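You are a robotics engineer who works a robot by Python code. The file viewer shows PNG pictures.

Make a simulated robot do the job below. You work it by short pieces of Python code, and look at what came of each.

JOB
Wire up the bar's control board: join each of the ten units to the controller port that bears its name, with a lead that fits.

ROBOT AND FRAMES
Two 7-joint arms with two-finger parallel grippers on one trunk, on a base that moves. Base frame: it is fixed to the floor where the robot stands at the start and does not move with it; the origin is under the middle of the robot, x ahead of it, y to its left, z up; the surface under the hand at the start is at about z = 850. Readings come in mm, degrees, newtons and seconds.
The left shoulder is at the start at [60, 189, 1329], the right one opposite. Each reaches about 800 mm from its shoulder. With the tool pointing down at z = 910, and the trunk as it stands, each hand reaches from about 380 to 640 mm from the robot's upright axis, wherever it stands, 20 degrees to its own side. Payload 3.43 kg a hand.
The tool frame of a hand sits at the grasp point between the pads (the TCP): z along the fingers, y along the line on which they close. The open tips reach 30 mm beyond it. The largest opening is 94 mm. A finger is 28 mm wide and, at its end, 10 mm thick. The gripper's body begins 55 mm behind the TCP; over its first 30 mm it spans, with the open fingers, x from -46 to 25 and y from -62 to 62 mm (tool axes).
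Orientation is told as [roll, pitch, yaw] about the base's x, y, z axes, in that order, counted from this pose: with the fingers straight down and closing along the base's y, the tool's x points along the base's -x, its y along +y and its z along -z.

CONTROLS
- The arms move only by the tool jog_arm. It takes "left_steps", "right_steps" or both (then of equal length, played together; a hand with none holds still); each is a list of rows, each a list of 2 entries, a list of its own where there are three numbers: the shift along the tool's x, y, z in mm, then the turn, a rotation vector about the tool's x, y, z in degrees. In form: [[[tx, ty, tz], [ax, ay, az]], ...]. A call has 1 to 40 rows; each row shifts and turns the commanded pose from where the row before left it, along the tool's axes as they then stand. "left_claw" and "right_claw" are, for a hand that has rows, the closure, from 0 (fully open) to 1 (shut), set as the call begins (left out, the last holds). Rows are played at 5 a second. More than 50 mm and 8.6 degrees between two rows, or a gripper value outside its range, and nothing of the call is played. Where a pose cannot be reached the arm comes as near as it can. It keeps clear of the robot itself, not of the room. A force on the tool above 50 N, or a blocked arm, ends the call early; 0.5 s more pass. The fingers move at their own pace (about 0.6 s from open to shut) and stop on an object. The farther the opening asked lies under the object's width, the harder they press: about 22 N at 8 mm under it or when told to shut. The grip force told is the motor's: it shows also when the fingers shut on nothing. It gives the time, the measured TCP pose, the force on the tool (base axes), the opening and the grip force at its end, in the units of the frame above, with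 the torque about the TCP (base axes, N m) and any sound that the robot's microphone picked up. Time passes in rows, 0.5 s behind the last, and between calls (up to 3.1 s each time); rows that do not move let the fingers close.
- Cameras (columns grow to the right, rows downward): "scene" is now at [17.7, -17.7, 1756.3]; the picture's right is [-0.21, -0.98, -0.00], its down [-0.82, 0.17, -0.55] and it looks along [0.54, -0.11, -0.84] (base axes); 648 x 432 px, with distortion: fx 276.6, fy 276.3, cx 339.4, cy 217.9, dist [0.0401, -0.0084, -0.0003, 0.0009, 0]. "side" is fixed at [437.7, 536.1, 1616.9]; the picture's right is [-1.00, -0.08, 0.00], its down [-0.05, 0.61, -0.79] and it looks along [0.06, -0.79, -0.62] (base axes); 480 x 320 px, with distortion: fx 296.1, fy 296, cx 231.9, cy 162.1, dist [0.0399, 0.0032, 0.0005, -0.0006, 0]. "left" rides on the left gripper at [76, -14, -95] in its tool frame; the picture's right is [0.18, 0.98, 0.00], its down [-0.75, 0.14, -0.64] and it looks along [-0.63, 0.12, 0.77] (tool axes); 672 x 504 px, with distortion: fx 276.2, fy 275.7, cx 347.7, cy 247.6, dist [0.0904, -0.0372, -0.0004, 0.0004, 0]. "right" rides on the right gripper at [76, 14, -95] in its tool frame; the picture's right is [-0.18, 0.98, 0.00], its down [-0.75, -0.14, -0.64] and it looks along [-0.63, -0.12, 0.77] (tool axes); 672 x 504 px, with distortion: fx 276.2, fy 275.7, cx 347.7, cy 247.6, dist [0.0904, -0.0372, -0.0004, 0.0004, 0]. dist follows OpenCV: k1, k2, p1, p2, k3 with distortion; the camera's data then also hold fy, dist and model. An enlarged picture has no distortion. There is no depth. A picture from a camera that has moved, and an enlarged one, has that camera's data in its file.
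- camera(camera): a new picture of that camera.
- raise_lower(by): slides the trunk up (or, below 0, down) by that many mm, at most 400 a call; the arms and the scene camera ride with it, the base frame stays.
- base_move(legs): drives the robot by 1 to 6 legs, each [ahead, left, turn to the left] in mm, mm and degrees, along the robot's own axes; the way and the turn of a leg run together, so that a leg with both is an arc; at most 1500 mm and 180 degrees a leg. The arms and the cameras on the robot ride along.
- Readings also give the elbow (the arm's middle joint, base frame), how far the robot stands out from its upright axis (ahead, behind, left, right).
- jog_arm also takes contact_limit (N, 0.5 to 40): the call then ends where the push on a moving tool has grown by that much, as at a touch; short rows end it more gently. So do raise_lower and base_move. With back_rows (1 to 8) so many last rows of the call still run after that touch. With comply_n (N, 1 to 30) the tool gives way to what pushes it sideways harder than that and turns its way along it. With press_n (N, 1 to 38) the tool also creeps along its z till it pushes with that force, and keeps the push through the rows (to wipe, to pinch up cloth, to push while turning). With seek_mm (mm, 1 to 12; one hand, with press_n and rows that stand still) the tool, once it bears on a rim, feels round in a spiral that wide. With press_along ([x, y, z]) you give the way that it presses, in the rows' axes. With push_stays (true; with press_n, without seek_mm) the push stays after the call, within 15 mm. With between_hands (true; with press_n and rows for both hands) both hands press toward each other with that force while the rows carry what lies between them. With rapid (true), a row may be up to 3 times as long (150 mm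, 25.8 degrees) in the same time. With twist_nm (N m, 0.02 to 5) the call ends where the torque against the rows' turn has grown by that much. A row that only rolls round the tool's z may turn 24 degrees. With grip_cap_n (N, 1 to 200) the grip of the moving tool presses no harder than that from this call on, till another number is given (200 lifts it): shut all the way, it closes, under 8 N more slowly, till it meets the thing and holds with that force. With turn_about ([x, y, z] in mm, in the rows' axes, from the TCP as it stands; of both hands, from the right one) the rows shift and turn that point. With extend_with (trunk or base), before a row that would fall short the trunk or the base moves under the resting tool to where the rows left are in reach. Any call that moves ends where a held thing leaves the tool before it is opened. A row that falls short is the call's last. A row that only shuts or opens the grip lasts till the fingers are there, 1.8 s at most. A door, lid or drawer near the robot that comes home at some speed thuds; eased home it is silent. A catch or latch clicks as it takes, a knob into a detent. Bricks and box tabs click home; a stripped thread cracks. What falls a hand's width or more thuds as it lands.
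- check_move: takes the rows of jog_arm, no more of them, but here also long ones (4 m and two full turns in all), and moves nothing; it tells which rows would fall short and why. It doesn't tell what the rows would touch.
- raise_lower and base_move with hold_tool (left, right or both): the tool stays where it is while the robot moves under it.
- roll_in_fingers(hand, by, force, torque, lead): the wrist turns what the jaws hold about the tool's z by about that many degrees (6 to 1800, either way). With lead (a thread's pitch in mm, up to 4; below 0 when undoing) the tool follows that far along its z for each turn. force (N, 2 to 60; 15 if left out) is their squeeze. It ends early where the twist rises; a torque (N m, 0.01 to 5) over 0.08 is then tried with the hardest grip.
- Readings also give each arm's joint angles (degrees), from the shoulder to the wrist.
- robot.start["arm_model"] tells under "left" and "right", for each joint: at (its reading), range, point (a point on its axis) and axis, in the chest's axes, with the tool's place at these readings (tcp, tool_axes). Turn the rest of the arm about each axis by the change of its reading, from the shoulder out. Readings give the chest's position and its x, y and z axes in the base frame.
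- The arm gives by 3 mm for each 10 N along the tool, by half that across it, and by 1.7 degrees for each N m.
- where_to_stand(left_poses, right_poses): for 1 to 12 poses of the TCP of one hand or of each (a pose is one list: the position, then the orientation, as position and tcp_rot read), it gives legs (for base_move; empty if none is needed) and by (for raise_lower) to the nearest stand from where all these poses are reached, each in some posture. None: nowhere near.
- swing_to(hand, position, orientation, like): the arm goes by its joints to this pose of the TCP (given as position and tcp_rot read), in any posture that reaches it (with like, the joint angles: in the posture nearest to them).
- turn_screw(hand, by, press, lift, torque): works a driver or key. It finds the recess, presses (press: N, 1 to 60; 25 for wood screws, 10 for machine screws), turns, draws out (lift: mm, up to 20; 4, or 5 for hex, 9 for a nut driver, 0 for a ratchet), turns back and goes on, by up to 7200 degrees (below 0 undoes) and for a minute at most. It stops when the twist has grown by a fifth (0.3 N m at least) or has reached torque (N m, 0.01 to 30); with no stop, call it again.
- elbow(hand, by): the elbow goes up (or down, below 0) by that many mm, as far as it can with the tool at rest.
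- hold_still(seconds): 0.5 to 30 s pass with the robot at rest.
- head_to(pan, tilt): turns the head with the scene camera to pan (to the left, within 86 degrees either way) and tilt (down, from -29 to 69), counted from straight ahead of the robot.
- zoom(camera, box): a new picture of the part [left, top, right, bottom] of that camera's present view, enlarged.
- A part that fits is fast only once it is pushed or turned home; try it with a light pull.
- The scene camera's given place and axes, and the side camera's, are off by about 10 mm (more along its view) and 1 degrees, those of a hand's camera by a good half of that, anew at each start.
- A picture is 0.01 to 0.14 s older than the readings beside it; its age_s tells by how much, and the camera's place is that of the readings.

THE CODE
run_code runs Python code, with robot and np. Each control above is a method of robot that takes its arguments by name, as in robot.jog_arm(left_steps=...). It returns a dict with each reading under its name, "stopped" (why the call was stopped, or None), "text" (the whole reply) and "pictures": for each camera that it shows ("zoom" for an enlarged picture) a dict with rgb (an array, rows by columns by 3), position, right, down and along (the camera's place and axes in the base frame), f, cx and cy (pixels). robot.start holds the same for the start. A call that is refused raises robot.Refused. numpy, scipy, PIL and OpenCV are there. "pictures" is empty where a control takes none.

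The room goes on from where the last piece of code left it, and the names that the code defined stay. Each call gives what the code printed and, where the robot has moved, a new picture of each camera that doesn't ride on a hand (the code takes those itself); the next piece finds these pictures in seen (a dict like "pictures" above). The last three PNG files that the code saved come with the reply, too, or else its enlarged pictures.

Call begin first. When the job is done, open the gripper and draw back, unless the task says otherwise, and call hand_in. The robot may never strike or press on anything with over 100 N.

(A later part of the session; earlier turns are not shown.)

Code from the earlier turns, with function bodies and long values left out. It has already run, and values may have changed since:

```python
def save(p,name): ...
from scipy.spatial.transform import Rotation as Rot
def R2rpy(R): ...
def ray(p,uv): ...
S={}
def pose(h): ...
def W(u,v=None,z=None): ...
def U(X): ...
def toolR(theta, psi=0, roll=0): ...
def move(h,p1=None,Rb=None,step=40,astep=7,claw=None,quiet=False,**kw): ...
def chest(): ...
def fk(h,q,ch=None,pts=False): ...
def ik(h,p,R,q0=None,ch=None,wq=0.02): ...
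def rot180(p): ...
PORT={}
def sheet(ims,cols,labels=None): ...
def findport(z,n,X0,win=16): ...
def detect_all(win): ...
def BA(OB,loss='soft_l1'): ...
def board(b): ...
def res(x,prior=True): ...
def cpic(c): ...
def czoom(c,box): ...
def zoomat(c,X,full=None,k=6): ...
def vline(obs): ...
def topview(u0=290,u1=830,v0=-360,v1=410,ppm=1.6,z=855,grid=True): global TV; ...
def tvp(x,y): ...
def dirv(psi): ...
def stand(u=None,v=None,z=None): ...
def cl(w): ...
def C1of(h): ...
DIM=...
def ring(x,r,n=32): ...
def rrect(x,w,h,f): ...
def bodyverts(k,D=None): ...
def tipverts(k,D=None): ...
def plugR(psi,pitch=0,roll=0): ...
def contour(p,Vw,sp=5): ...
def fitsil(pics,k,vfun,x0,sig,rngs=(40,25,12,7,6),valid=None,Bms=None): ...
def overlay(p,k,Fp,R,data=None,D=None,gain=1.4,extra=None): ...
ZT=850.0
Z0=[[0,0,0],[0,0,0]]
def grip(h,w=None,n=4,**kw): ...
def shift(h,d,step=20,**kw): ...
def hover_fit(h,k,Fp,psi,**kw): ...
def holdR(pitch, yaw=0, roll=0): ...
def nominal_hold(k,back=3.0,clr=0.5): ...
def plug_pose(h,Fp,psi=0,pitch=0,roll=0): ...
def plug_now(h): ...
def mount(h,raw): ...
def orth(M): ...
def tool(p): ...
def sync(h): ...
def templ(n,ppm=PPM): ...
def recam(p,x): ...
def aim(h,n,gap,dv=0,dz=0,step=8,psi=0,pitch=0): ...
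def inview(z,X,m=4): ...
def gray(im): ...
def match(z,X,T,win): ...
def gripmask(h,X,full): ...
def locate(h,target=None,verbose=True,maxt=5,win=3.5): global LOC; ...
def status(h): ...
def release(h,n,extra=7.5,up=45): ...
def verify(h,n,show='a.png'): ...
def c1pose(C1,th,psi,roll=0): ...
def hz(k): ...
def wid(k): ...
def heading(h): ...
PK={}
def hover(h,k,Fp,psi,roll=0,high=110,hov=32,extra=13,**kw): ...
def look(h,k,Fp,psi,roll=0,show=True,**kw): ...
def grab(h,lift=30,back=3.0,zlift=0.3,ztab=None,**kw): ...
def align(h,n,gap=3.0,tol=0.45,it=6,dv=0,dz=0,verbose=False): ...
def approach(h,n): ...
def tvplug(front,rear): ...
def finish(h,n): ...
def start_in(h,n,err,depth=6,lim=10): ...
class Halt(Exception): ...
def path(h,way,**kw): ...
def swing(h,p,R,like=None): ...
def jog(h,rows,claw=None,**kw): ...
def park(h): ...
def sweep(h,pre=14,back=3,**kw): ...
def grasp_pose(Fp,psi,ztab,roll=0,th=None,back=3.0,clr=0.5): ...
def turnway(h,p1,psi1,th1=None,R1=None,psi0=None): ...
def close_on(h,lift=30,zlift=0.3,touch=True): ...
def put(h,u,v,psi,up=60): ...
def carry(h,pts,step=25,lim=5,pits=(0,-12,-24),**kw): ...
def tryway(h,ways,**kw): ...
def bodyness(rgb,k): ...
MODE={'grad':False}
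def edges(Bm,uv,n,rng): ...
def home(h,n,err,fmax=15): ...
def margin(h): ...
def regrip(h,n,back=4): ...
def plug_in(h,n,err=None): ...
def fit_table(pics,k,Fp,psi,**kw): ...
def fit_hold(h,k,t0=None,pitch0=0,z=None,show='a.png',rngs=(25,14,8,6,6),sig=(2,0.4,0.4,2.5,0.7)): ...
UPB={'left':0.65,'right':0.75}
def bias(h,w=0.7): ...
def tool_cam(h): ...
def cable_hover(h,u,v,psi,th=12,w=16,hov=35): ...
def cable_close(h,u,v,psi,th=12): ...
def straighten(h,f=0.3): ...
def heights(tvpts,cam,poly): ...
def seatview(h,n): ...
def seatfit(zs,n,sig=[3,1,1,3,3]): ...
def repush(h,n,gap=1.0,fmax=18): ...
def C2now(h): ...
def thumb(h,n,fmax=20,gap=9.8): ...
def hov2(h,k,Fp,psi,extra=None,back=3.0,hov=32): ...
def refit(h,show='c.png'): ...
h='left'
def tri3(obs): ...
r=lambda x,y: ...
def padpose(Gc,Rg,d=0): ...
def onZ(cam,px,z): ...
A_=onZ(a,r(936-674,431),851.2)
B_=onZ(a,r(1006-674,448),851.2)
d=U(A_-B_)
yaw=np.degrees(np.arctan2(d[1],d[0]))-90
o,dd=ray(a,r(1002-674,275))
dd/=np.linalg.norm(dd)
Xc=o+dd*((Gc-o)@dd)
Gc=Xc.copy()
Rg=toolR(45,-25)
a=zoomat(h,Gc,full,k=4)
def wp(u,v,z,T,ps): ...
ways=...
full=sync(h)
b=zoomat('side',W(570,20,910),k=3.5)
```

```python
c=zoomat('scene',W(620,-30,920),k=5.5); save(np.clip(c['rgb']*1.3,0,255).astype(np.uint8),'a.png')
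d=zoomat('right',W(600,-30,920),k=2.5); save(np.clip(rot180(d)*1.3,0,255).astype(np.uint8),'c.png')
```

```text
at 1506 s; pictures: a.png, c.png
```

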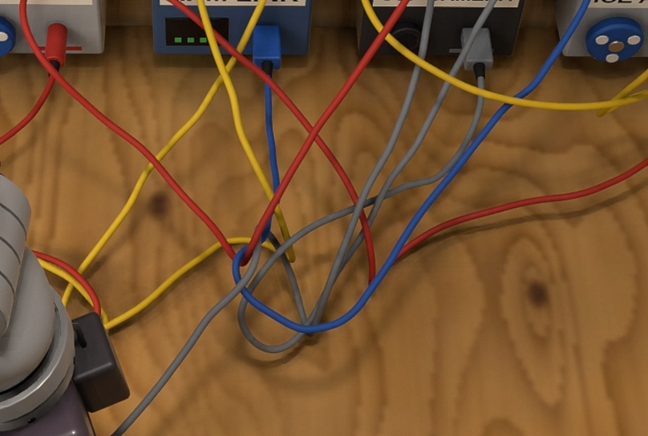

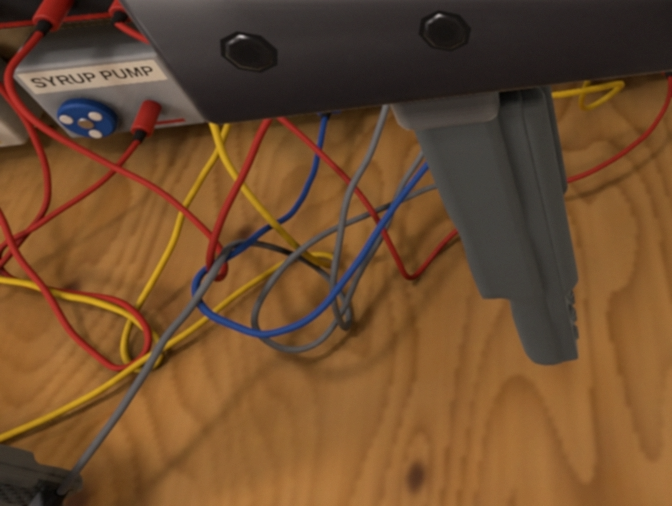

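```python
p,R=pose(h)
path(h,[(p+W(-35,38,0),R)],step=4,contact_limit=2.5); jog(h,[Z0]*3); print(U(S['left_mean force']))
c=zoomat('scene',W(600,0,920),k=4.5)
tryway(h,[[wp(500,85,885,T,ps)] for T,ps in((0,-72),(5,-72),(10,-70))],step=10,astep=3,contact_limit=4); jog(h,[Z0]*3); print(U(S['left_mean force']))
c2=zoomat('scene',W(600,0,920),k=4.5); save(sheet([c['rgb'],c2['rgb']],2),'a.png')
```

```text
left uvz=[443.53 145.33 911.3 ] rpy=[  0.1 -10.2 -92. ] F=[ 0.61 -0.72  0.2 ] w=16.1 g=22.1 q=[ -9.  29.  34. 116. -67. -10.   6.] stop=None
[ 1.2  -0.85  0.12]
  no: left hand would fall short: row 8, 9 (row 8: joint 5 at its end (1 is at the shoulder); short by 9.0 mm and 1.0 degrees; another posture of the arm re
left uvz=[498.76  86.83 902.6 ] rpy=[ -0.1  -5.  -93.8] F=[-0.09  1.04  0.8 ] w=16.1 g=21.9 q=[ -19.   59.  -13.  124. -149.   -8.   96.] stop=None
[-0.17 -0.3  -0.01]
at 1514 s; pictures: scene, side, a.png
```

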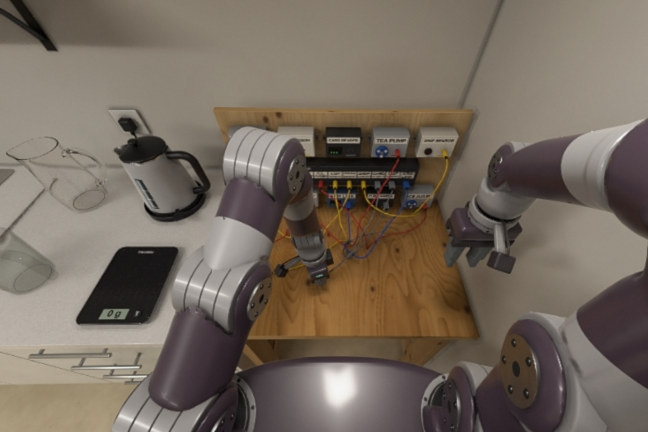

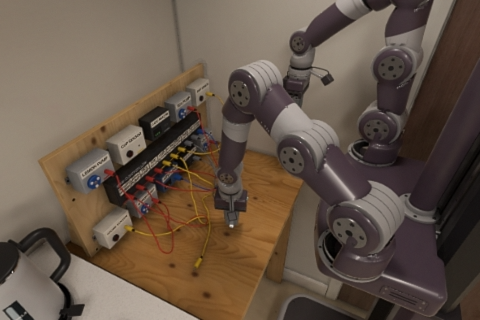

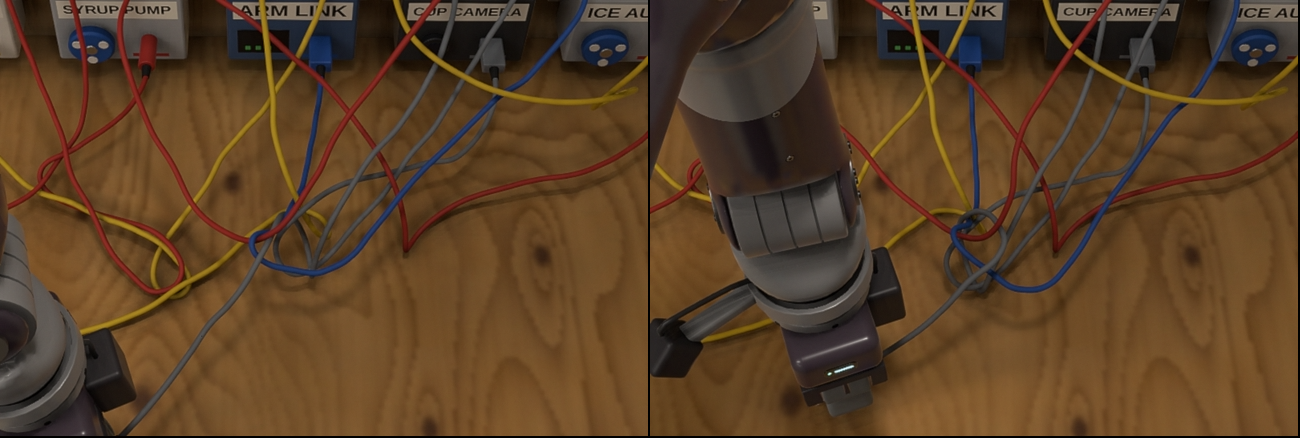

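```python
shift(h,[0,0,-12],step=4,contact_limit=3)
if not S['stopped']: shift(h,[0,0,-16],step=1,contact_limit=2.5)
sync(h); print(C1of(h),U(C2now(h)))
grip(h,22,n=3); grip(h,30,n=3); jog(h,[Z0]*2); shift(h,[0,0,50],step=8)
full=sync(h); a=zoomat(h,W(500,85,855),full,k=3); save(sheet([rot180(full),rot180(a)],2),'a.png')
```

```text
>> stopped in row 6 (left hand): touch
[496.64  98.42 854.59] [505.29  71.9  857.04]
at 1521 s; pictures: scene, side, a.png
```

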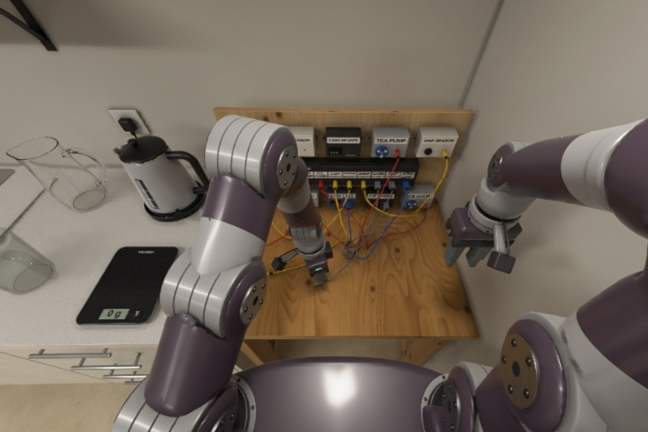

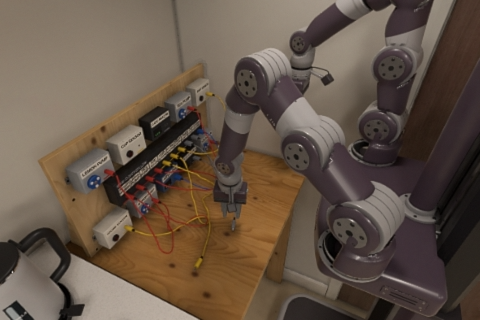

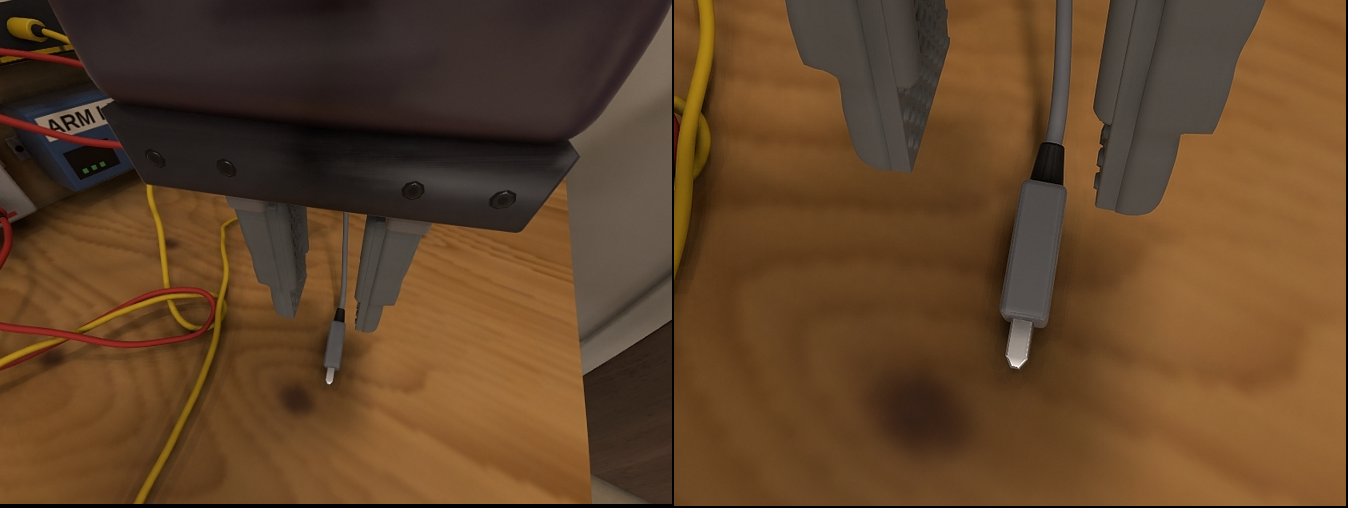

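```python
Fr=onZ(a,r(1026-674,315),867); Re=onZ(a,r(1049-674,186),867); d=U(Fr-Re); ps=np.degrees(np.arctan2(d[1],d[0])); Cn=(Fr+Re)/2; print(U(Fr),U(Re),np.linalg.norm(Fr-Re),ps)
Rg=toolR(5,ps-180); side=dirv(ps-90); print(U(side))   # side points toward the board
grip(h,50,n=3); sync(h)
tipc=Cn+side*(25-5-7); tipc[2]=864.0      # middle between the finger tips
tcp=lambda X:X-Rg[:,2]*30
path(h,[(tcp(tipc+[0,0,16]),Rg)],step=8,astep=3,contact_limit=4); sync(h)
move(h,tcp(tipc),Rg,step=3,quiet=True,contact_limit=3); sync(h); print(C1of(h),U(C2now(h)))
shift(h,side*22,step=1.5,contact_limit=3); jog(h,[Z0]*2)
full=sync(h); a=zoomat(h,Cn,full,k=3); save(sheet([rot180(full),rot180(a)],2),'a.png')
```

```text
[488.31  99.51 867.  ] [497.4   71.23 867.  ] 29.706868528593922 107.82254128514118
[0.95 0.31 0.  ]
left uvz=[503.11  91.05 909.  ] rpy=[  0.2  -5.  -93.7] F=[-1.08 -0.54 -0.2 ] w=50.4 g=0.1 q=[ -18.   58.  -12.  123. -153.   -9.  100.] stop=None
left uvz=[502.53  90.6  896.9 ] rpy=[  0.2  -5.  -93.7] F=[-0.13  0.06 -0.5 ] w=50.4 g=0.1 q=[ -19.   59.  -11.  122. -147.   -7.   94.] stop=None err 3.8mm 0.3deg
[500.29 100.3  865.65] [508.92  73.78 868.14]
at 1529 s; pictures: scene, side, a.png
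```

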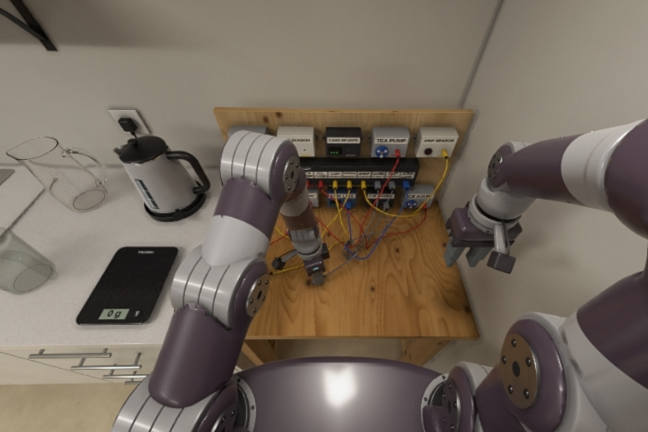

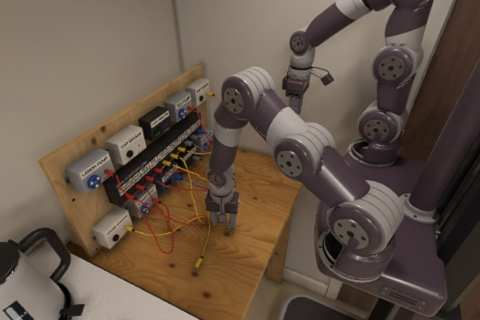

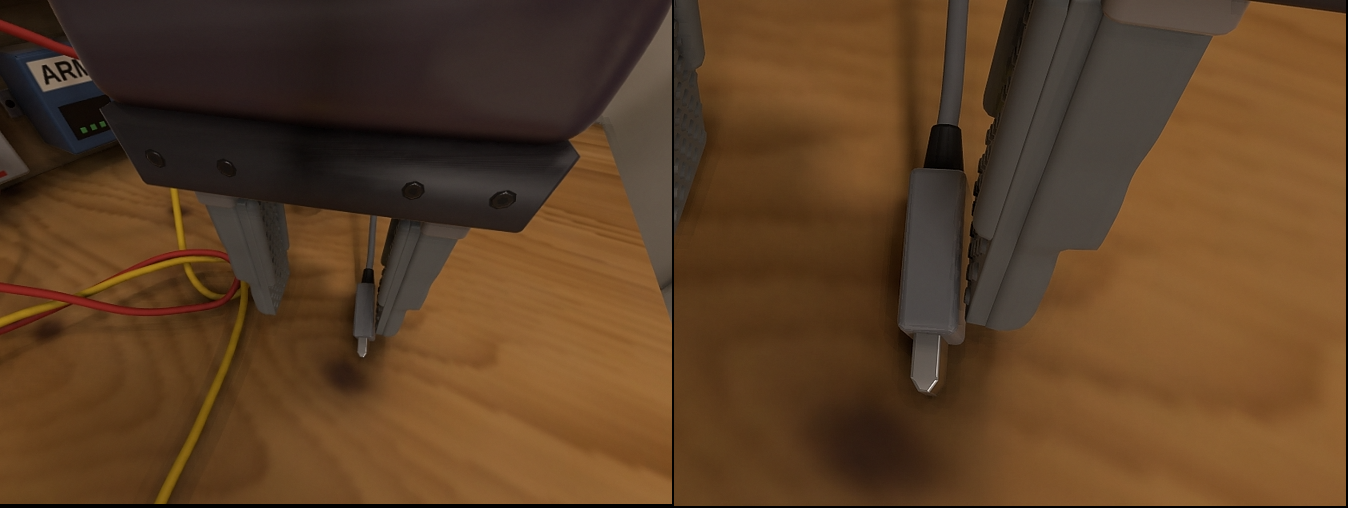

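```python
print(C1of(h)); shift(h,side*8+[0,0,-1.5],step=1,contact_limit=3); jog(h,[Z0]*2)
full=sync(h); a=zoomat(h,Cn+side*15,full,k=3); print(C1of(h))
shift(h,-side*4+[0,0,35],step=8); full=sync(h); a2=zoomat(h,Cn+side*15,full,k=3)
save(sheet([rot180(a),rot180(a2)],2),'a.png')
```

```text
[521.07 108.62 863.65]
[530.18 110.74 862.5 ]
at 1533 s; pictures: scene, side, a.png
```

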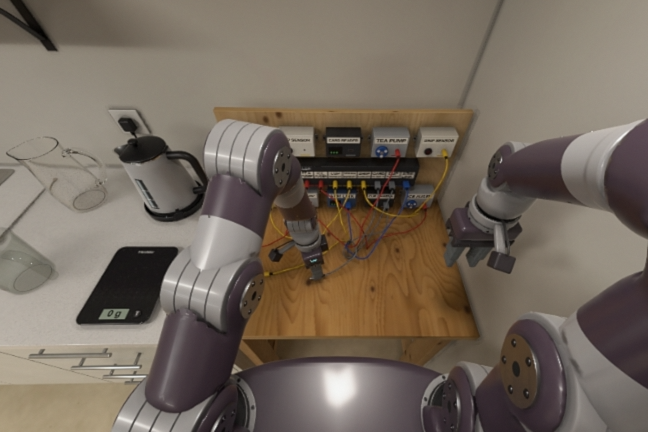

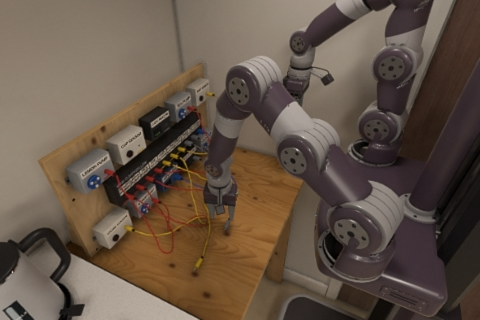

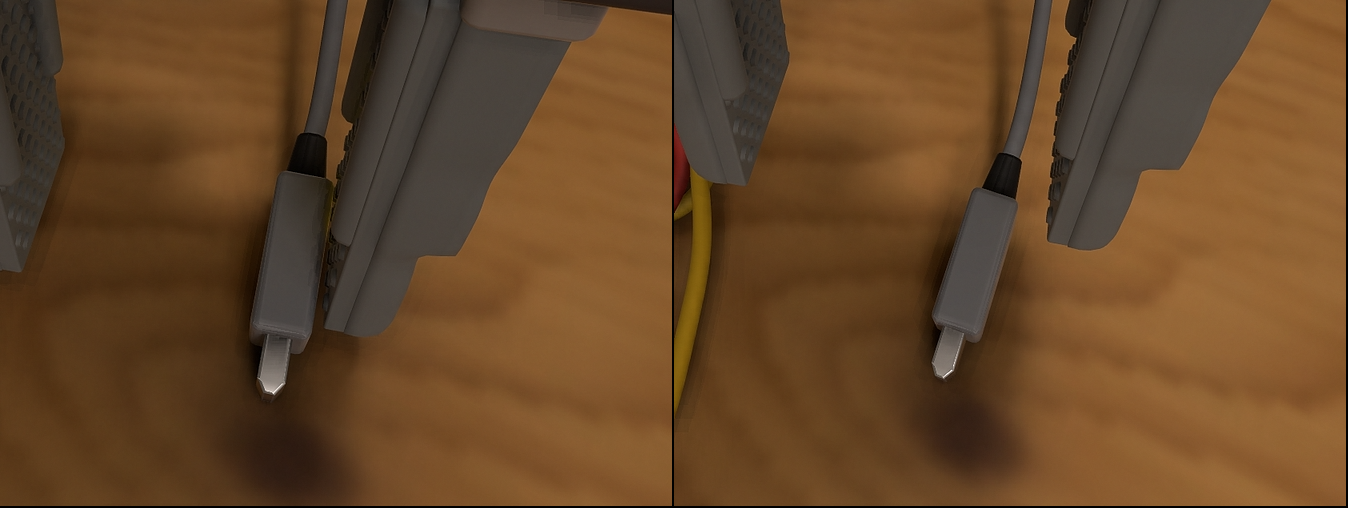

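```python
Fr=onZ(a2,r(958-674,328),867); Re=onZ(a2,r(994-674,194),867); d=U(Fr-Re); ps=np.degrees(np.arctan2(d[1],d[0])); Cn=(Fr+Re)/2; print(U(Fr),U(Re),np.linalg.norm(Fr-Re),ps)
Rg=toolR(5,ps-180); side=dirv(ps-90)
tipc=Cn-side*(25-5-7); tipc[2]=864.5
path(h,[(tcp(tipc+[0,0,16]),Rg)],step=8,astep=3,contact_limit=4); sync(h)
move(h,tcp(tipc),Rg,step=3,quiet=True,contact_limit=3); jog(h,[Z0]); sync(h); print(C1of(h),U(C2now(h)))
dz=tipc[2]-(pose(h)[0]+pose(h)[1][:,2]*30)[2]
shift(h,-side*4+[0,0,dz],step=2); shift(h,-side*20,step=4); jog(h,[Z0]*2)
full=sync(h); a=zoomat(h,Cn-side*15,full,k=3); print(C1of(h))
shift(h,side*4+[0,0,35],step=8); full=sync(h); a2=zoomat(h,Cn-side*15,full,k=3)
save(sheet([rot180(a),rot180(a2)],2),'a.png')
```

```text
[510.29 109.31 867.  ] [516.11  78.89 867.  ] 30.969415122607696 100.82542656303758
left uvz=[499.5   92.52 910.1 ] rpy=[  -0.2   -5.  -100.7] F=[0.37 0.15 0.3 ] w=50.4 g=0.1 q=[ -18.   56.  -10.  123. -152.  -10.   92.] stop=None
[498.45 103.97 862.26] [503.79  76.6  864.72]
[476.18  99.78 864.36]
at 1541 s; pictures: scene, side, a.png
```

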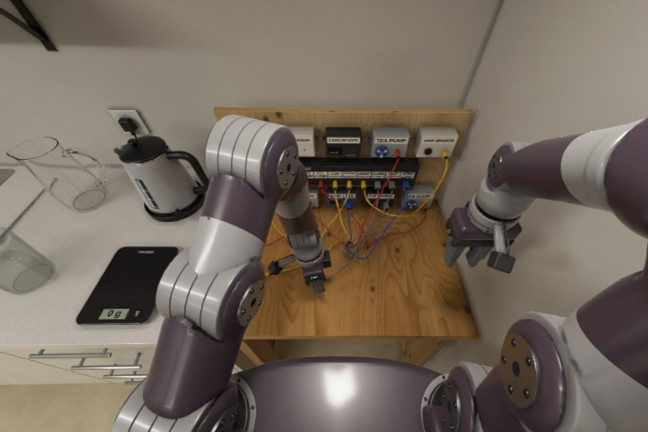

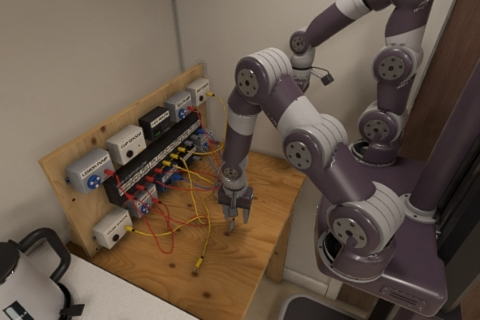

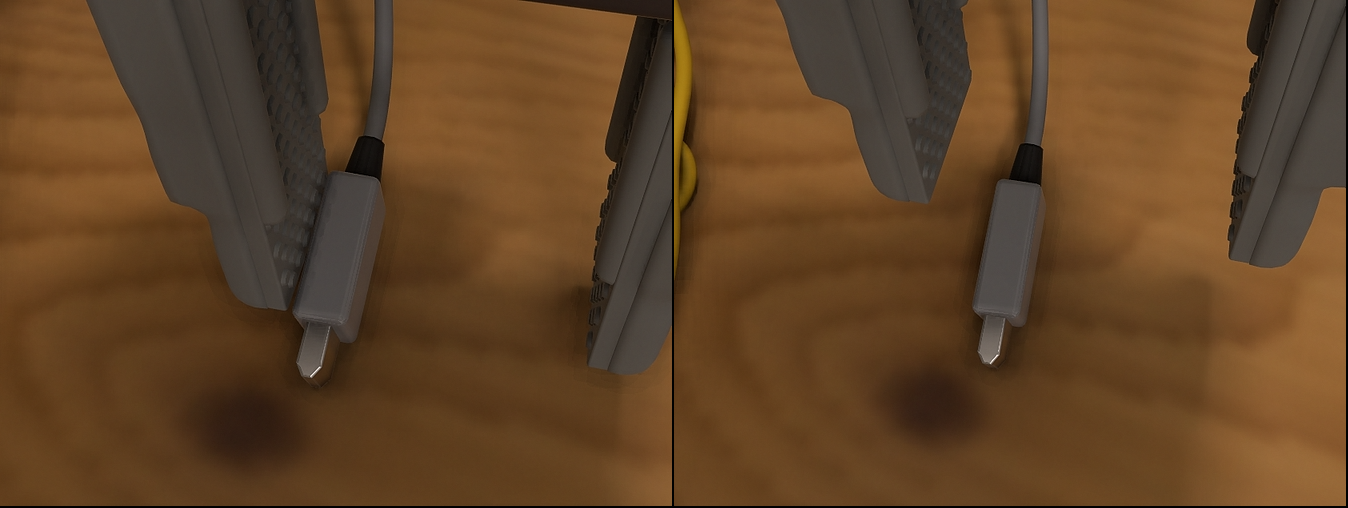

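```python
Fr=onZ(a2,r(997-674,314),867); Re=onZ(a2,r(1018-674,183),867); d=U(Fr-Re); ps=np.degrees(np.arctan2(d[1],d[0])); Cn=(Fr+Re)/2; print(U(Fr),U(Re),np.linalg.norm(Fr-Re),ps)
def tipover(sg):
    global Rg
    Rg=toolR(3,ps-180); s_=dirv(ps-90)*sg
    tipc=Cn+s_*(25-5-5); tipc[2]=859.0
    tc=lambda X:X-Rg[:,2]*30
    path(h,[(tc(tipc+[0,0,18]),Rg)],step=8,astep=3,contact_limit=4); sync(h)
    move(h,tc(tipc),Rg,step=3,quiet=True,contact_limit=3); jog(h,[Z0]); sync(h)
    dz=tipc[2]-(pose(h)[0]+pose(h)[1][:,2]*30)[2]
    shift(h,s_*9+[0,0,dz],step=2,contact_limit=3); jog(h,[Z0]); sync(h); print(C1of(h),U(C2now(h)))
    R=pose(h)[1]; rows=[[(R.T@(s_*dx+[0,0,dz_])).tolist(),[0,0,0]] for dx,dz_ in [(2,2)]*3+[(2.5,1.2)]*2+[(3,0.2)]*3]
    jog(h,rows); jog(h,[Z0]*2); full=sync(h); a=zoomat(h,Cn+s_*15,full,k=3); print(C1of(h))
    shift(h,[0,0,30],step=8); full=sync(h); a2=zoomat(h,Cn+s_*15,full,k=3)
    save(sheet([rot180(a),rot180(a2)],2),'a.png'); return a2
a2=tipover(1)
```

```text
[494.84 103.66 867.  ] [503.84  73.86 867.  ] 31.126677484720688 106.81028561625605
CHECK: left hand would fall short: row 5 (row 5: joint 5 at its end (1 is at the shoulder); short by 5.0 mm and 1.0 degrees; another posture of the arm reaches the last pose; with extend_with the robot looks for a place from which the rows are in reach)
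Traceback (most recent call last):
  File "code185", line 15, in <module>
    a2=tipover(1)
  File "code185", line 7, in tipover
    path(h,[(tc(tipc+[0,0,18]),Rg)],step=8,astep=3,contact_limit=4); sync(h)
    ~~~~^^^^^^^^^^^^^^^^^^^^^^^^^^^^^^^^^^^^^^^^^^^^^^^^^^^^^^^^^^^
  File "code62", line 6, in path
    if not _path(h,way,**kw): raise Halt('path failed')
                              ^^^^^^^^^^^^^^^^^^^^^^^^^
Halt: path failed
at 1541 s; pictures: scene, side
```

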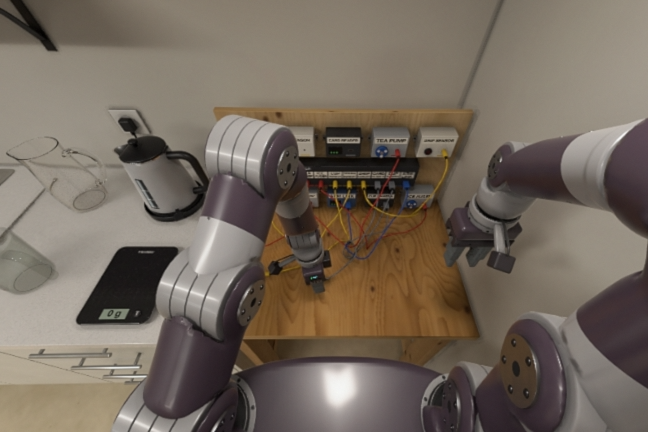

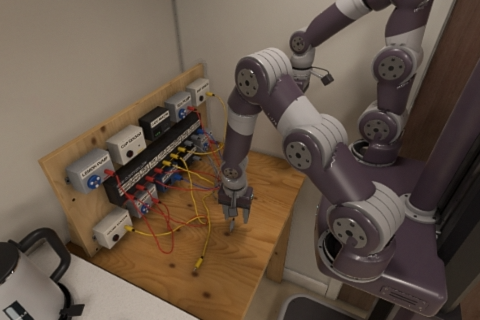

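```python
p,R=pose(h)
tryway(h,[[(W(480,110,1075),toolR(T,-73))] for T in(5,12,20)],step=30)
swing(h,W(490,110,1075),toolR(2,-73),[-15,25,5,125,0,25,-60]); print(S['left_joint angles'])
a2=tipover(1)
```

```text
no: left hand would fall short: row 3, 4, 5 (row 3: joint 5 at its end (1 is at the shoulder); short by 23.0 mm and 1.0 degrees; another posture of the ar
left uvz=[ 475.49  107.91 1074.8 ] rpy=[  0.2 -11.9 -94.6] F=[ 0.07  0.35 -0.3 ] w=50.4 g=0.0 q=[ -14.   28.  -15.  136. -156.  -27.  100.] stop=None
left uvz=[ 489.73  109.72 1075.8 ] rpy=[ -0.1  -1.8 -94.7] F=[ 0.76 -0.02 -0.2 ] w=50.4 g=0.1 q=[-18.  31. -14. 128.   3.  35. -58.] stop=None
[-17.6, 30.9, -14.5, 128.0, 2.7, 34.6, -57.6]
left uvz=[514.16  96.   906.4 ] rpy=[ -0.1  -2.8 -95. ] F=[-0.17  0.15  0.4 ] w=50.4 g=0.1 q=[-18.  55.  -4. 116.  12.  12. -67.] stop=None
[516.94 109.14 859.51] [524.99  82.36 860.87]
[536.16 114.32 868.51]
at 1560 s; pictures: scene, side, a.png
```

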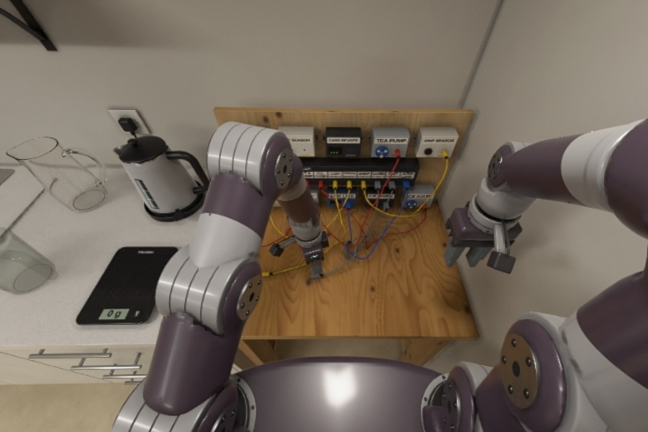

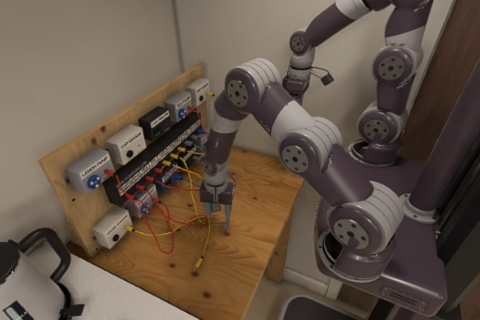

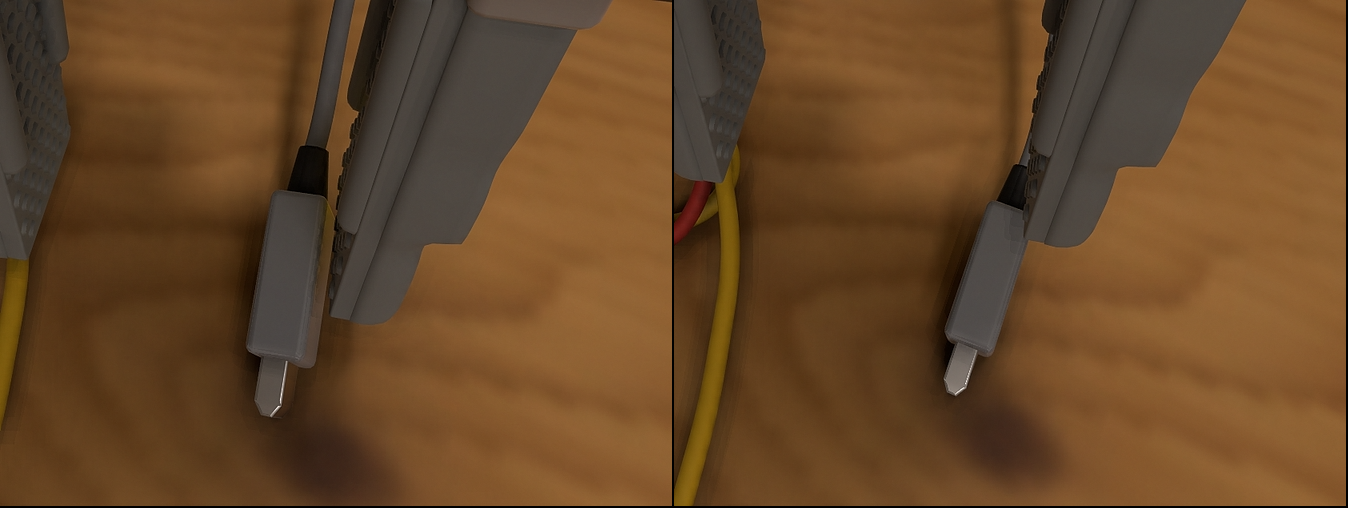

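```python
Fr=onZ(a2,r(967-674,340),867); Re=onZ(a2,r(1007-674,206),867); d=U(Fr-Re); ps=np.degrees(np.arctan2(d[1],d[0])); Cn=(Fr+Re)/2; print(U(Fr),U(Re),np.linalg.norm(Fr-Re),ps)
a2=tipover(-1)
```

```text
[514.92 113.31 867.  ] [518.76  83.22 867.  ] 30.339545797415475 97.26285236772692
left uvz=[500.66  96.64 907.2 ] rpy=[   0.1   -2.8 -104.5] F=[-0.54  0.54  0.6 ] w=50.4 g=0.1 q=[-18.  53.  -2. 117.  14.  10. -78.] stop=None
[489.97 108.99 858.53] [493.35  81.25 860.14]
[470.78 106.26 867.56]
at 1570 s; pictures: scene, side, a.png
```

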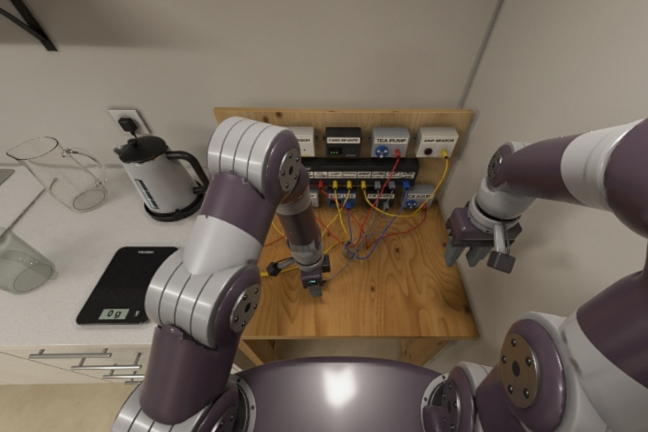

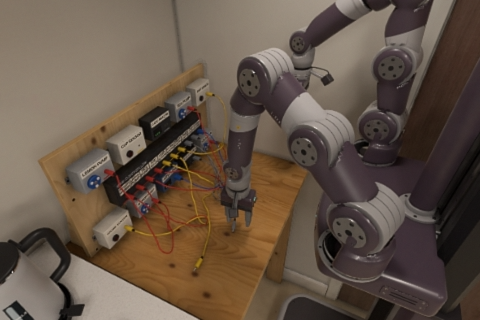

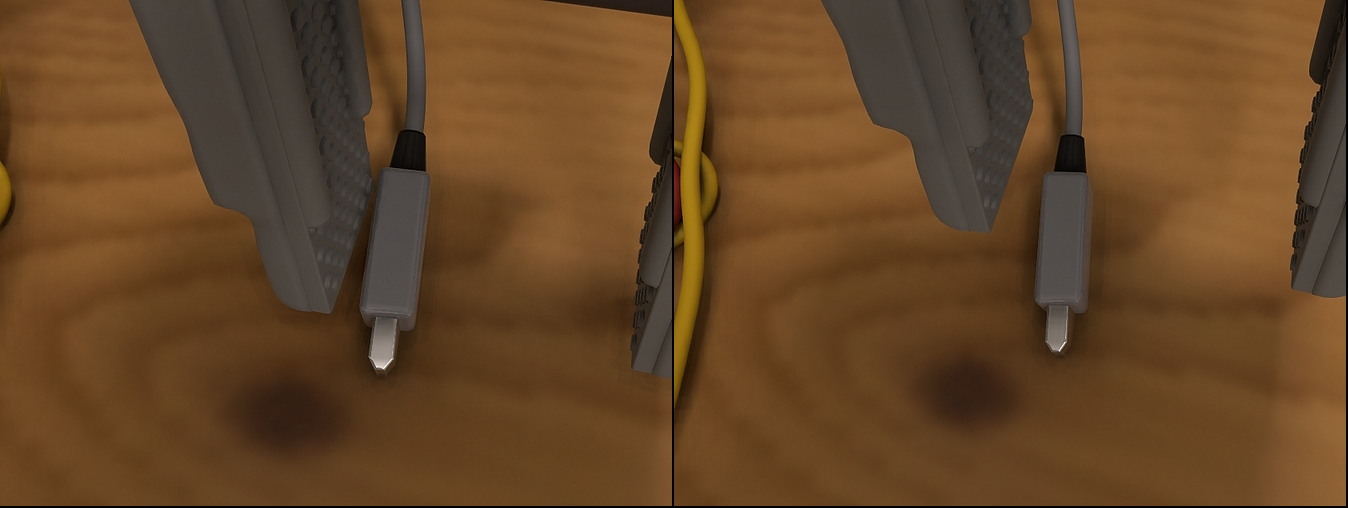

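```python
print(UPB,U(PORT['uCARD']))
```

```text
{'left': 0.65, 'right': 0.75} [ 781.27   -2.46 1119.85]
at 1570 s; pictures: none, as the robot has not moved
```

```python
G0=dict(DIM['gry']); GE=dict(G0,w=G0['h'],h=G0['w'],wt=G0['ht'],ht=G0['wt']); print(G0)
DIM['gry']=GE; TH=27; t_=nominal_hold('gry'); DIM['gry']=G0
def rolled(Fp,psi,roll):
    R=plugR(psi,0,roll)@holdR(0).T; return Fp-R@t_,R
for roll in(-90,):
    P_=[rolled(W(640,0,1110),0,roll),rolled(PORT['uCARD'],0,roll)]
    print([U(p) for p,R in P_],U(P_[0][1][:,2]))
    print(robot.where_to_stand(left_poses=[list(map(float,np.r_[p,R2rpy(R)])) for p,R in P_])['text'][:500])
print(robot.start['arm_model']['left']['range'])
```

```text
{'w': 17.05, 'h': 9.9, 'L': 27.7, 'wt': 12, 'ht': 4.5, 'Lt': 9.0}
[array([ 610.91,   25.06, 1110.  ]), array([ 752.17,   22.6 , 1119.85])] [ 0.45 -0.89 -0.  ]
legs: [[75.0, 0.0, 0.0]]
by: 0.0
(h, p, R, q0=None, ch=None, wq=0.02)
[[-129.0, 129.0], [-18.0, 155.0], [-26.0, 95.0], [2.0, 147.0], [-164.0, 164.0], [-115.0, 55.0], [-172.0, 172.0]]
at 1570 s; pictures: scene, side
```

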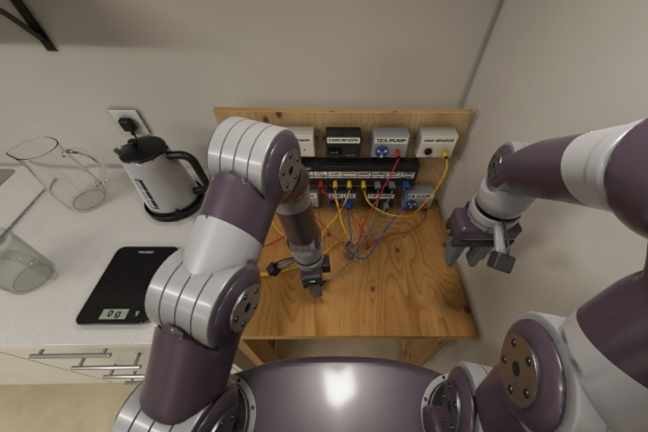

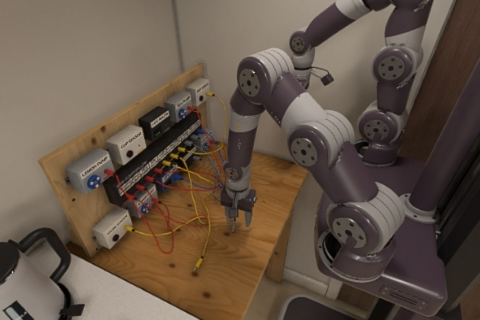

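```python
c0,Cax=chest(); b0=U(np.r_[S['robot x, y, heading'][:2],0]); print(U(c0),b0)
def chat(u,v,z): c=c0+W(u-b0[0],v-b0[1],0); c[2]=z; return c,Cax
for st in((170,35,1240),(170,35,1180),(170,35,1120),(150,60,1200)):
    for seed in([-5,30,20,100,-70,-70,0],[-5,30,20,100,110,50,170],[-5,30,20,100,110,50,-170],[0,10,60,90,-40,-70,0]):
        out=[]
        q=seed
        for p,R in P_:
            q,e=ik('left',p,R,q,chat(*st)); out.append((q.round(0).tolist(),round(e,1)))
        pos,Rt,J=fk('left',q,chat(*st),pts=True)
        if e<2: print(st,out,'elbow',U(J[3]).round(0),'wrist',U(J[5]).round(0))
```

```text
[  99.31   31.47 1200.3 ] [95.   32.55  0.  ]
(170, 35, 1240) [([-3.0, 43.0, 25.0, 116.0, -60.0, -92.0, 86.0], np.float64(0.0)), ([-3.0, 56.0, 11.0, 90.0, -62.0, -79.0, 110.0], np.float64(0.0))] elbow [ 525.  211. 1357.] wrist [ 659.  205. 1120.]
(170, 35, 1240) [([-3.0, 27.0, 52.0, 98.0, -60.0, -88.0, 93.0], np.float64(0.0)), ([-3.0, 45.0, 35.0, 73.0, -63.0, -77.0, 113.0], np.float64(0.0))] elbow [ 507.  212. 1346.] wrist [ 659.  205. 1120.]
(170, 35, 1180) [([-3.0, 33.0, 21.0, 123.0, -60.0, -88.0, 93.0], np.float64(0.0)), ([-3.0, 48.0, 9.0, 95.0, -63.0, -77.0, 114.0], np.float64(0.0))] elbow [ 503.  212. 1344.] wrist [ 659.  205. 1120.]
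(170, 35, 1180) [([-3.0, 16.0, 48.0, 105.0, -60.0, -85.0, 99.0], np.float64(0.0)), ([-3.0, 36.0, 33.0, 79.0, -64.0, -75.0, 118.0], np.float64(0.0))] elbow [ 488.  213. 1332.] wrist [ 659.  205. 1120.]
(170, 35, 1120) [([-3.0, 23.0, 17.0, 127.0, -60.0, -84.0, 101.0], np.float64(0.0)), ([-3.0, 41.0, 7.0, 98.0, -65.0, -74.0, 121.0], np.float64(0.0))] elbow [ 477.  213. 1323.] wrist [ 659.  205. 1120.]
(170, 35, 1120) [([-3.0, 7.0, 43.0, 111.0, -61.0, -80.0, 107.0], np.float64(0.0)), ([-3.0, 29.0, 29.0, 83.0, -66.0, -72.0, 124.0], np.float64(0.0))] elbow [ 465.  214. 1311.] wrist [ 659.  205. 1120.]
(150, 60, 1200) [([-8.0, 38.0, 22.0, 116.0, -55.0, -87.0, 94.0], np.float64(0.0)), ([-6.0, 53.0, 9.0, 88.0, -61.0, -75.0, 116.0], np.float64(0.0))] elbow [ 496.  221. 1338.] wrist [ 659.  205. 1120.]
(150, 60, 1200) [([-8.0, 22.0, 49.0, 98.0, -56.0, -84.0, 99.0], np.float64(0.0)), ([-6.0, 42.0, 32.0, 72.0, -62.0, -73.0, 119.0], np.float64(0.0))] elbow [ 482.  223. 1326.] wrist [ 659.  205. 1120.]
at 1570 s; pictures: none, as the robot has not moved
```

```python
Fr=onZ(a2,r(1061-674,304),867); Re=onZ(a2,r(1065-674,175),867); d=U(Fr-Re); ps=np.degrees(np.arctan2(d[1],d[0])); print(U(Fr),ps)
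DIM['gry']=GE; TH=27; Fp=Fr.copy(); Fp[2]=858.5
shift(h,[0,0,90],step=25); stand(95,35,1240)
hov2(h,'gry',Fp,ps,extra=14,hov=36); print(S['left_joint angles'])
```

```text
[486.85 103.23 867.  ] 109.7236114488186
stand [95.   32.55  0.  ] -21.6 chest z 1239.4
left uvz=[500.57  78.51 920.2 ] rpy=[ -0.1 -27.   86.2] F=[ 0.5   0.09 -1.  ] w=24.2 g=0.1 q=[-32.  64.   3.  91. -24.  45. 161.] stop=None
fit [488.8  103.24  -0.03 103.89  -0.36] {'n': 100, 'tot': 112, 'inl': 59, 'med': 0.958631349487411}
[488.8  103.24 858.49] 103.88824478375885 elbow [ 417.02   59.9  1345.6 ]
[-32.1, 63.6, 3.4, 91.3, -24.3, 45.4, 160.7]
at 1581 s; pictures: scene, side, a.png
```

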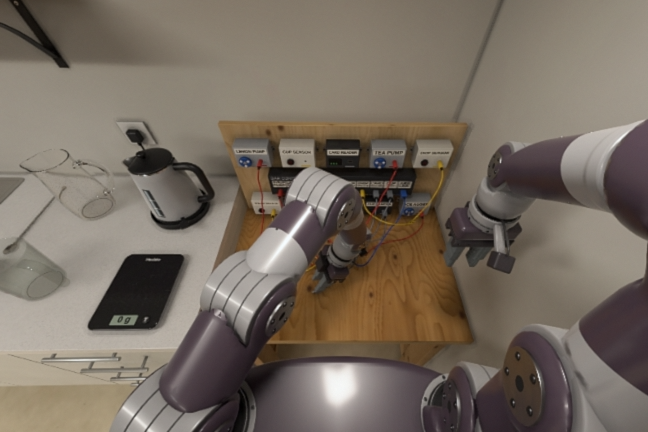

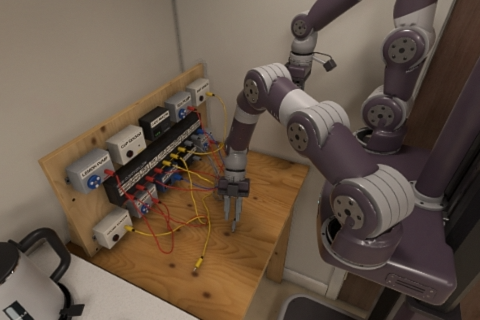

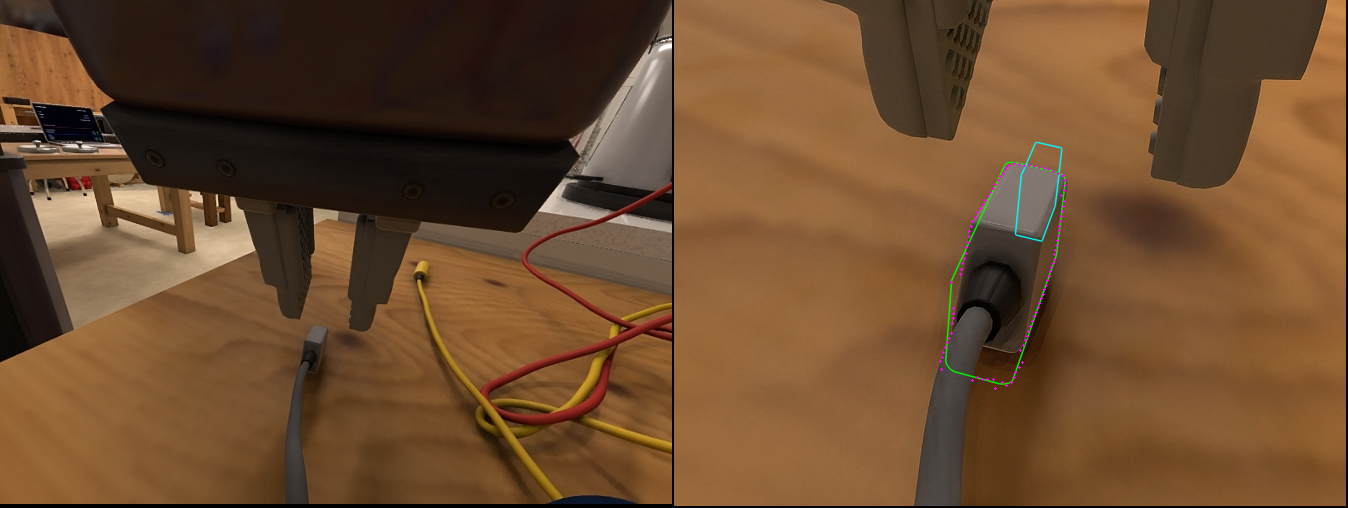

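```python
def fitfree(zs,F0,ps0,pit0=-15,roll0=0,sig=(4,4,6,8,6),rngs=(30,18,10,7,6)):
    V0=bodyverts('gry'); VT=np.vstack([V0,tipverts('gry')])
    def ps_(y):
        R=plugR(y[2],y[3],y[4]); zmin=(VT@R.T)[:,2].min(); return W(y[0],y[1],ZT-zmin),R
    def vf(y): F,R=ps_(y); return V0@R.T+F
    MODE['grad']=True
    y,info=fitsil(zs,'gry',vf,[*U(F0)[:2],ps0,pit0,roll0],sig,rngs=rngs); F,R=ps_(y)
    print(y,U(F),{a:b for a,b in info.items() if a!='data'})
    return y,F,R,[overlay(z,'gry',F,R,d,gain=1.6) for z,d in zip(zs,info['data'])]
z=PK[h]['z']
y,F,Rp,ims=fitfree([z],W(488,101,858),106); y2,F2,Rp2,ims2=fitfree([a2],W(488,101,858),106)
save(sheet(ims+ims2,2),'a.png')
```

```text
[489.86 100.5  106.87 -20.27   1.91] [489.86 100.5  858.81] {'n': 97, 'tot': 102, 'inl': 83, 'med': 0.28319348748615514}
[488.58  99.97 106.39 -20.02   1.96] [488.58  99.97 858.78] {'n': 73, 'tot': 73, 'inl': 66, 'med': 0.14252123566532313}
at 1581 s; pictures: a.png
```

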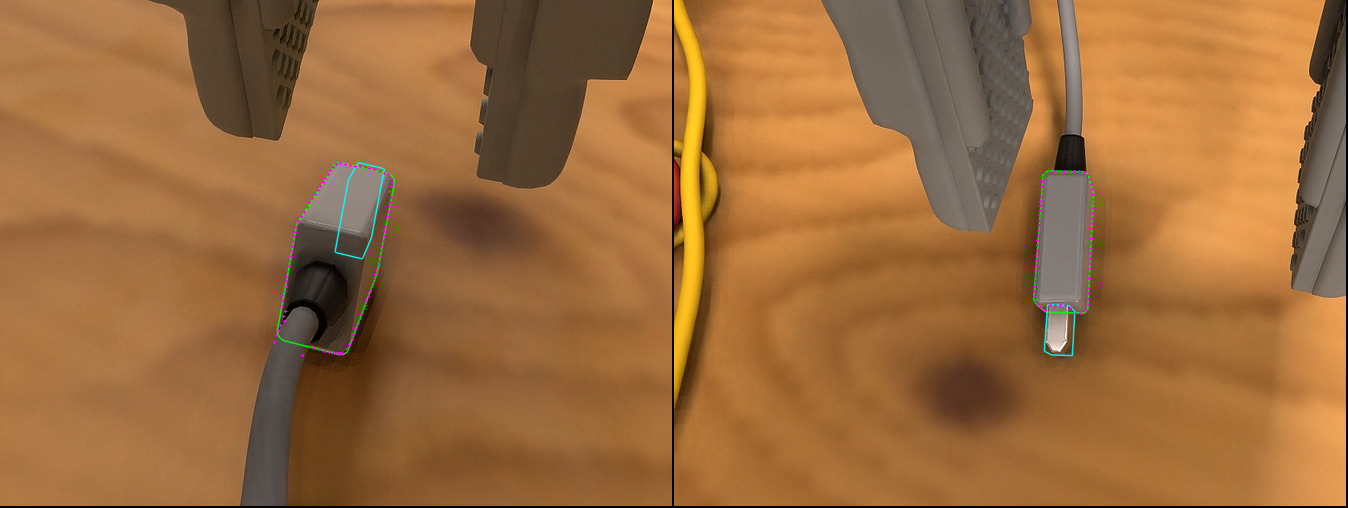

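```python
TH=32
def gpose(F,Rp,ax=-4.5,nn=1.0):
    R=Rp@holdR(0).T; return F+Rp@np.array([ax,0,nn])-R@np.array([-14,0,30.]),R
Rq=plugR(y[2],y[3],0); pg,Rg=gpose(F,Rq); print(U(pg),U(pg+Rg@np.array([14,0,30.])))
path(h,[(pg+[0,0,24],Rg)],step=8,astep=3,contact_limit=4); full=sync(h); z=zoomat(h,F,full,k=5)
y,F,Rp,ims=fitfree([z],F,y[2],y[3],y[4]); Rq=plugR(y[2],y[3],0); pg,Rg=gpose(F,Rq)
move(h,pg+[0,0,6],Rg,step=4,astep=3,quiet=True,contact_limit=4); jog(h,[Z0]); sync(h); move(h,pg,Rg,step=3,astep=3,quiet=True,contact_limit=4); jog(h,[Z0])
full=sync(h); z=zoomat(h,F-Rp[:,0]*14,full,k=6); y,F,Rp,ims2=fitfree([z],F,y[2],y[3],y[4]); p0,R_=pose(h)
t0=R_.T@(F-p0); print('t0',holdR(0).T@(t0-np.array([-14,0,30.])),Rot.from_matrix(holdR(0).T@R_.T@Rp).as_euler('ZYX',degrees=True),C1of(h))
save(sheet(ims+ims2,2),'a.png')
```

```text
[496.73  77.84 887.83] [498.94  70.56 855.61]
left uvz=[492.85  75.21 912.  ] rpy=[  0.1 -11.7  85.3] F=[-0.26  0.11 -0.5 ] w=24.2 g=0.1 q=[-28.  57.   8. 101. -21.  24. 155.] stop=None
[489.94 101.37 106.62 -19.86   1.08] [489.94 101.37 858.74] {'n': 117, 'tot': 124, 'inl': 98, 'med': 0.4125014384732109}
left uvz=[494.13  77.12 891.1 ] rpy=[  0.1 -11.8  84.7] F=[0.95 0.59 0.3 ] w=24.2 g=0.2 q=[-28.  60.   8.  99. -22.  23. 155.] stop=None err 3.9mm 0.4deg
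[488.41 102.06 107.37 -15.2    0.45] [488.41 102.06 858.17] {'n': 146, 'tot': 164, 'inl': 75, 'med': 1.4492968782221118}
t0 [ 3.84  0.85 -0.39] [ 0.83 -4.4   0.25] [498.01  72.74 853.81]
at 1586 s; pictures: scene, side, a.png
```

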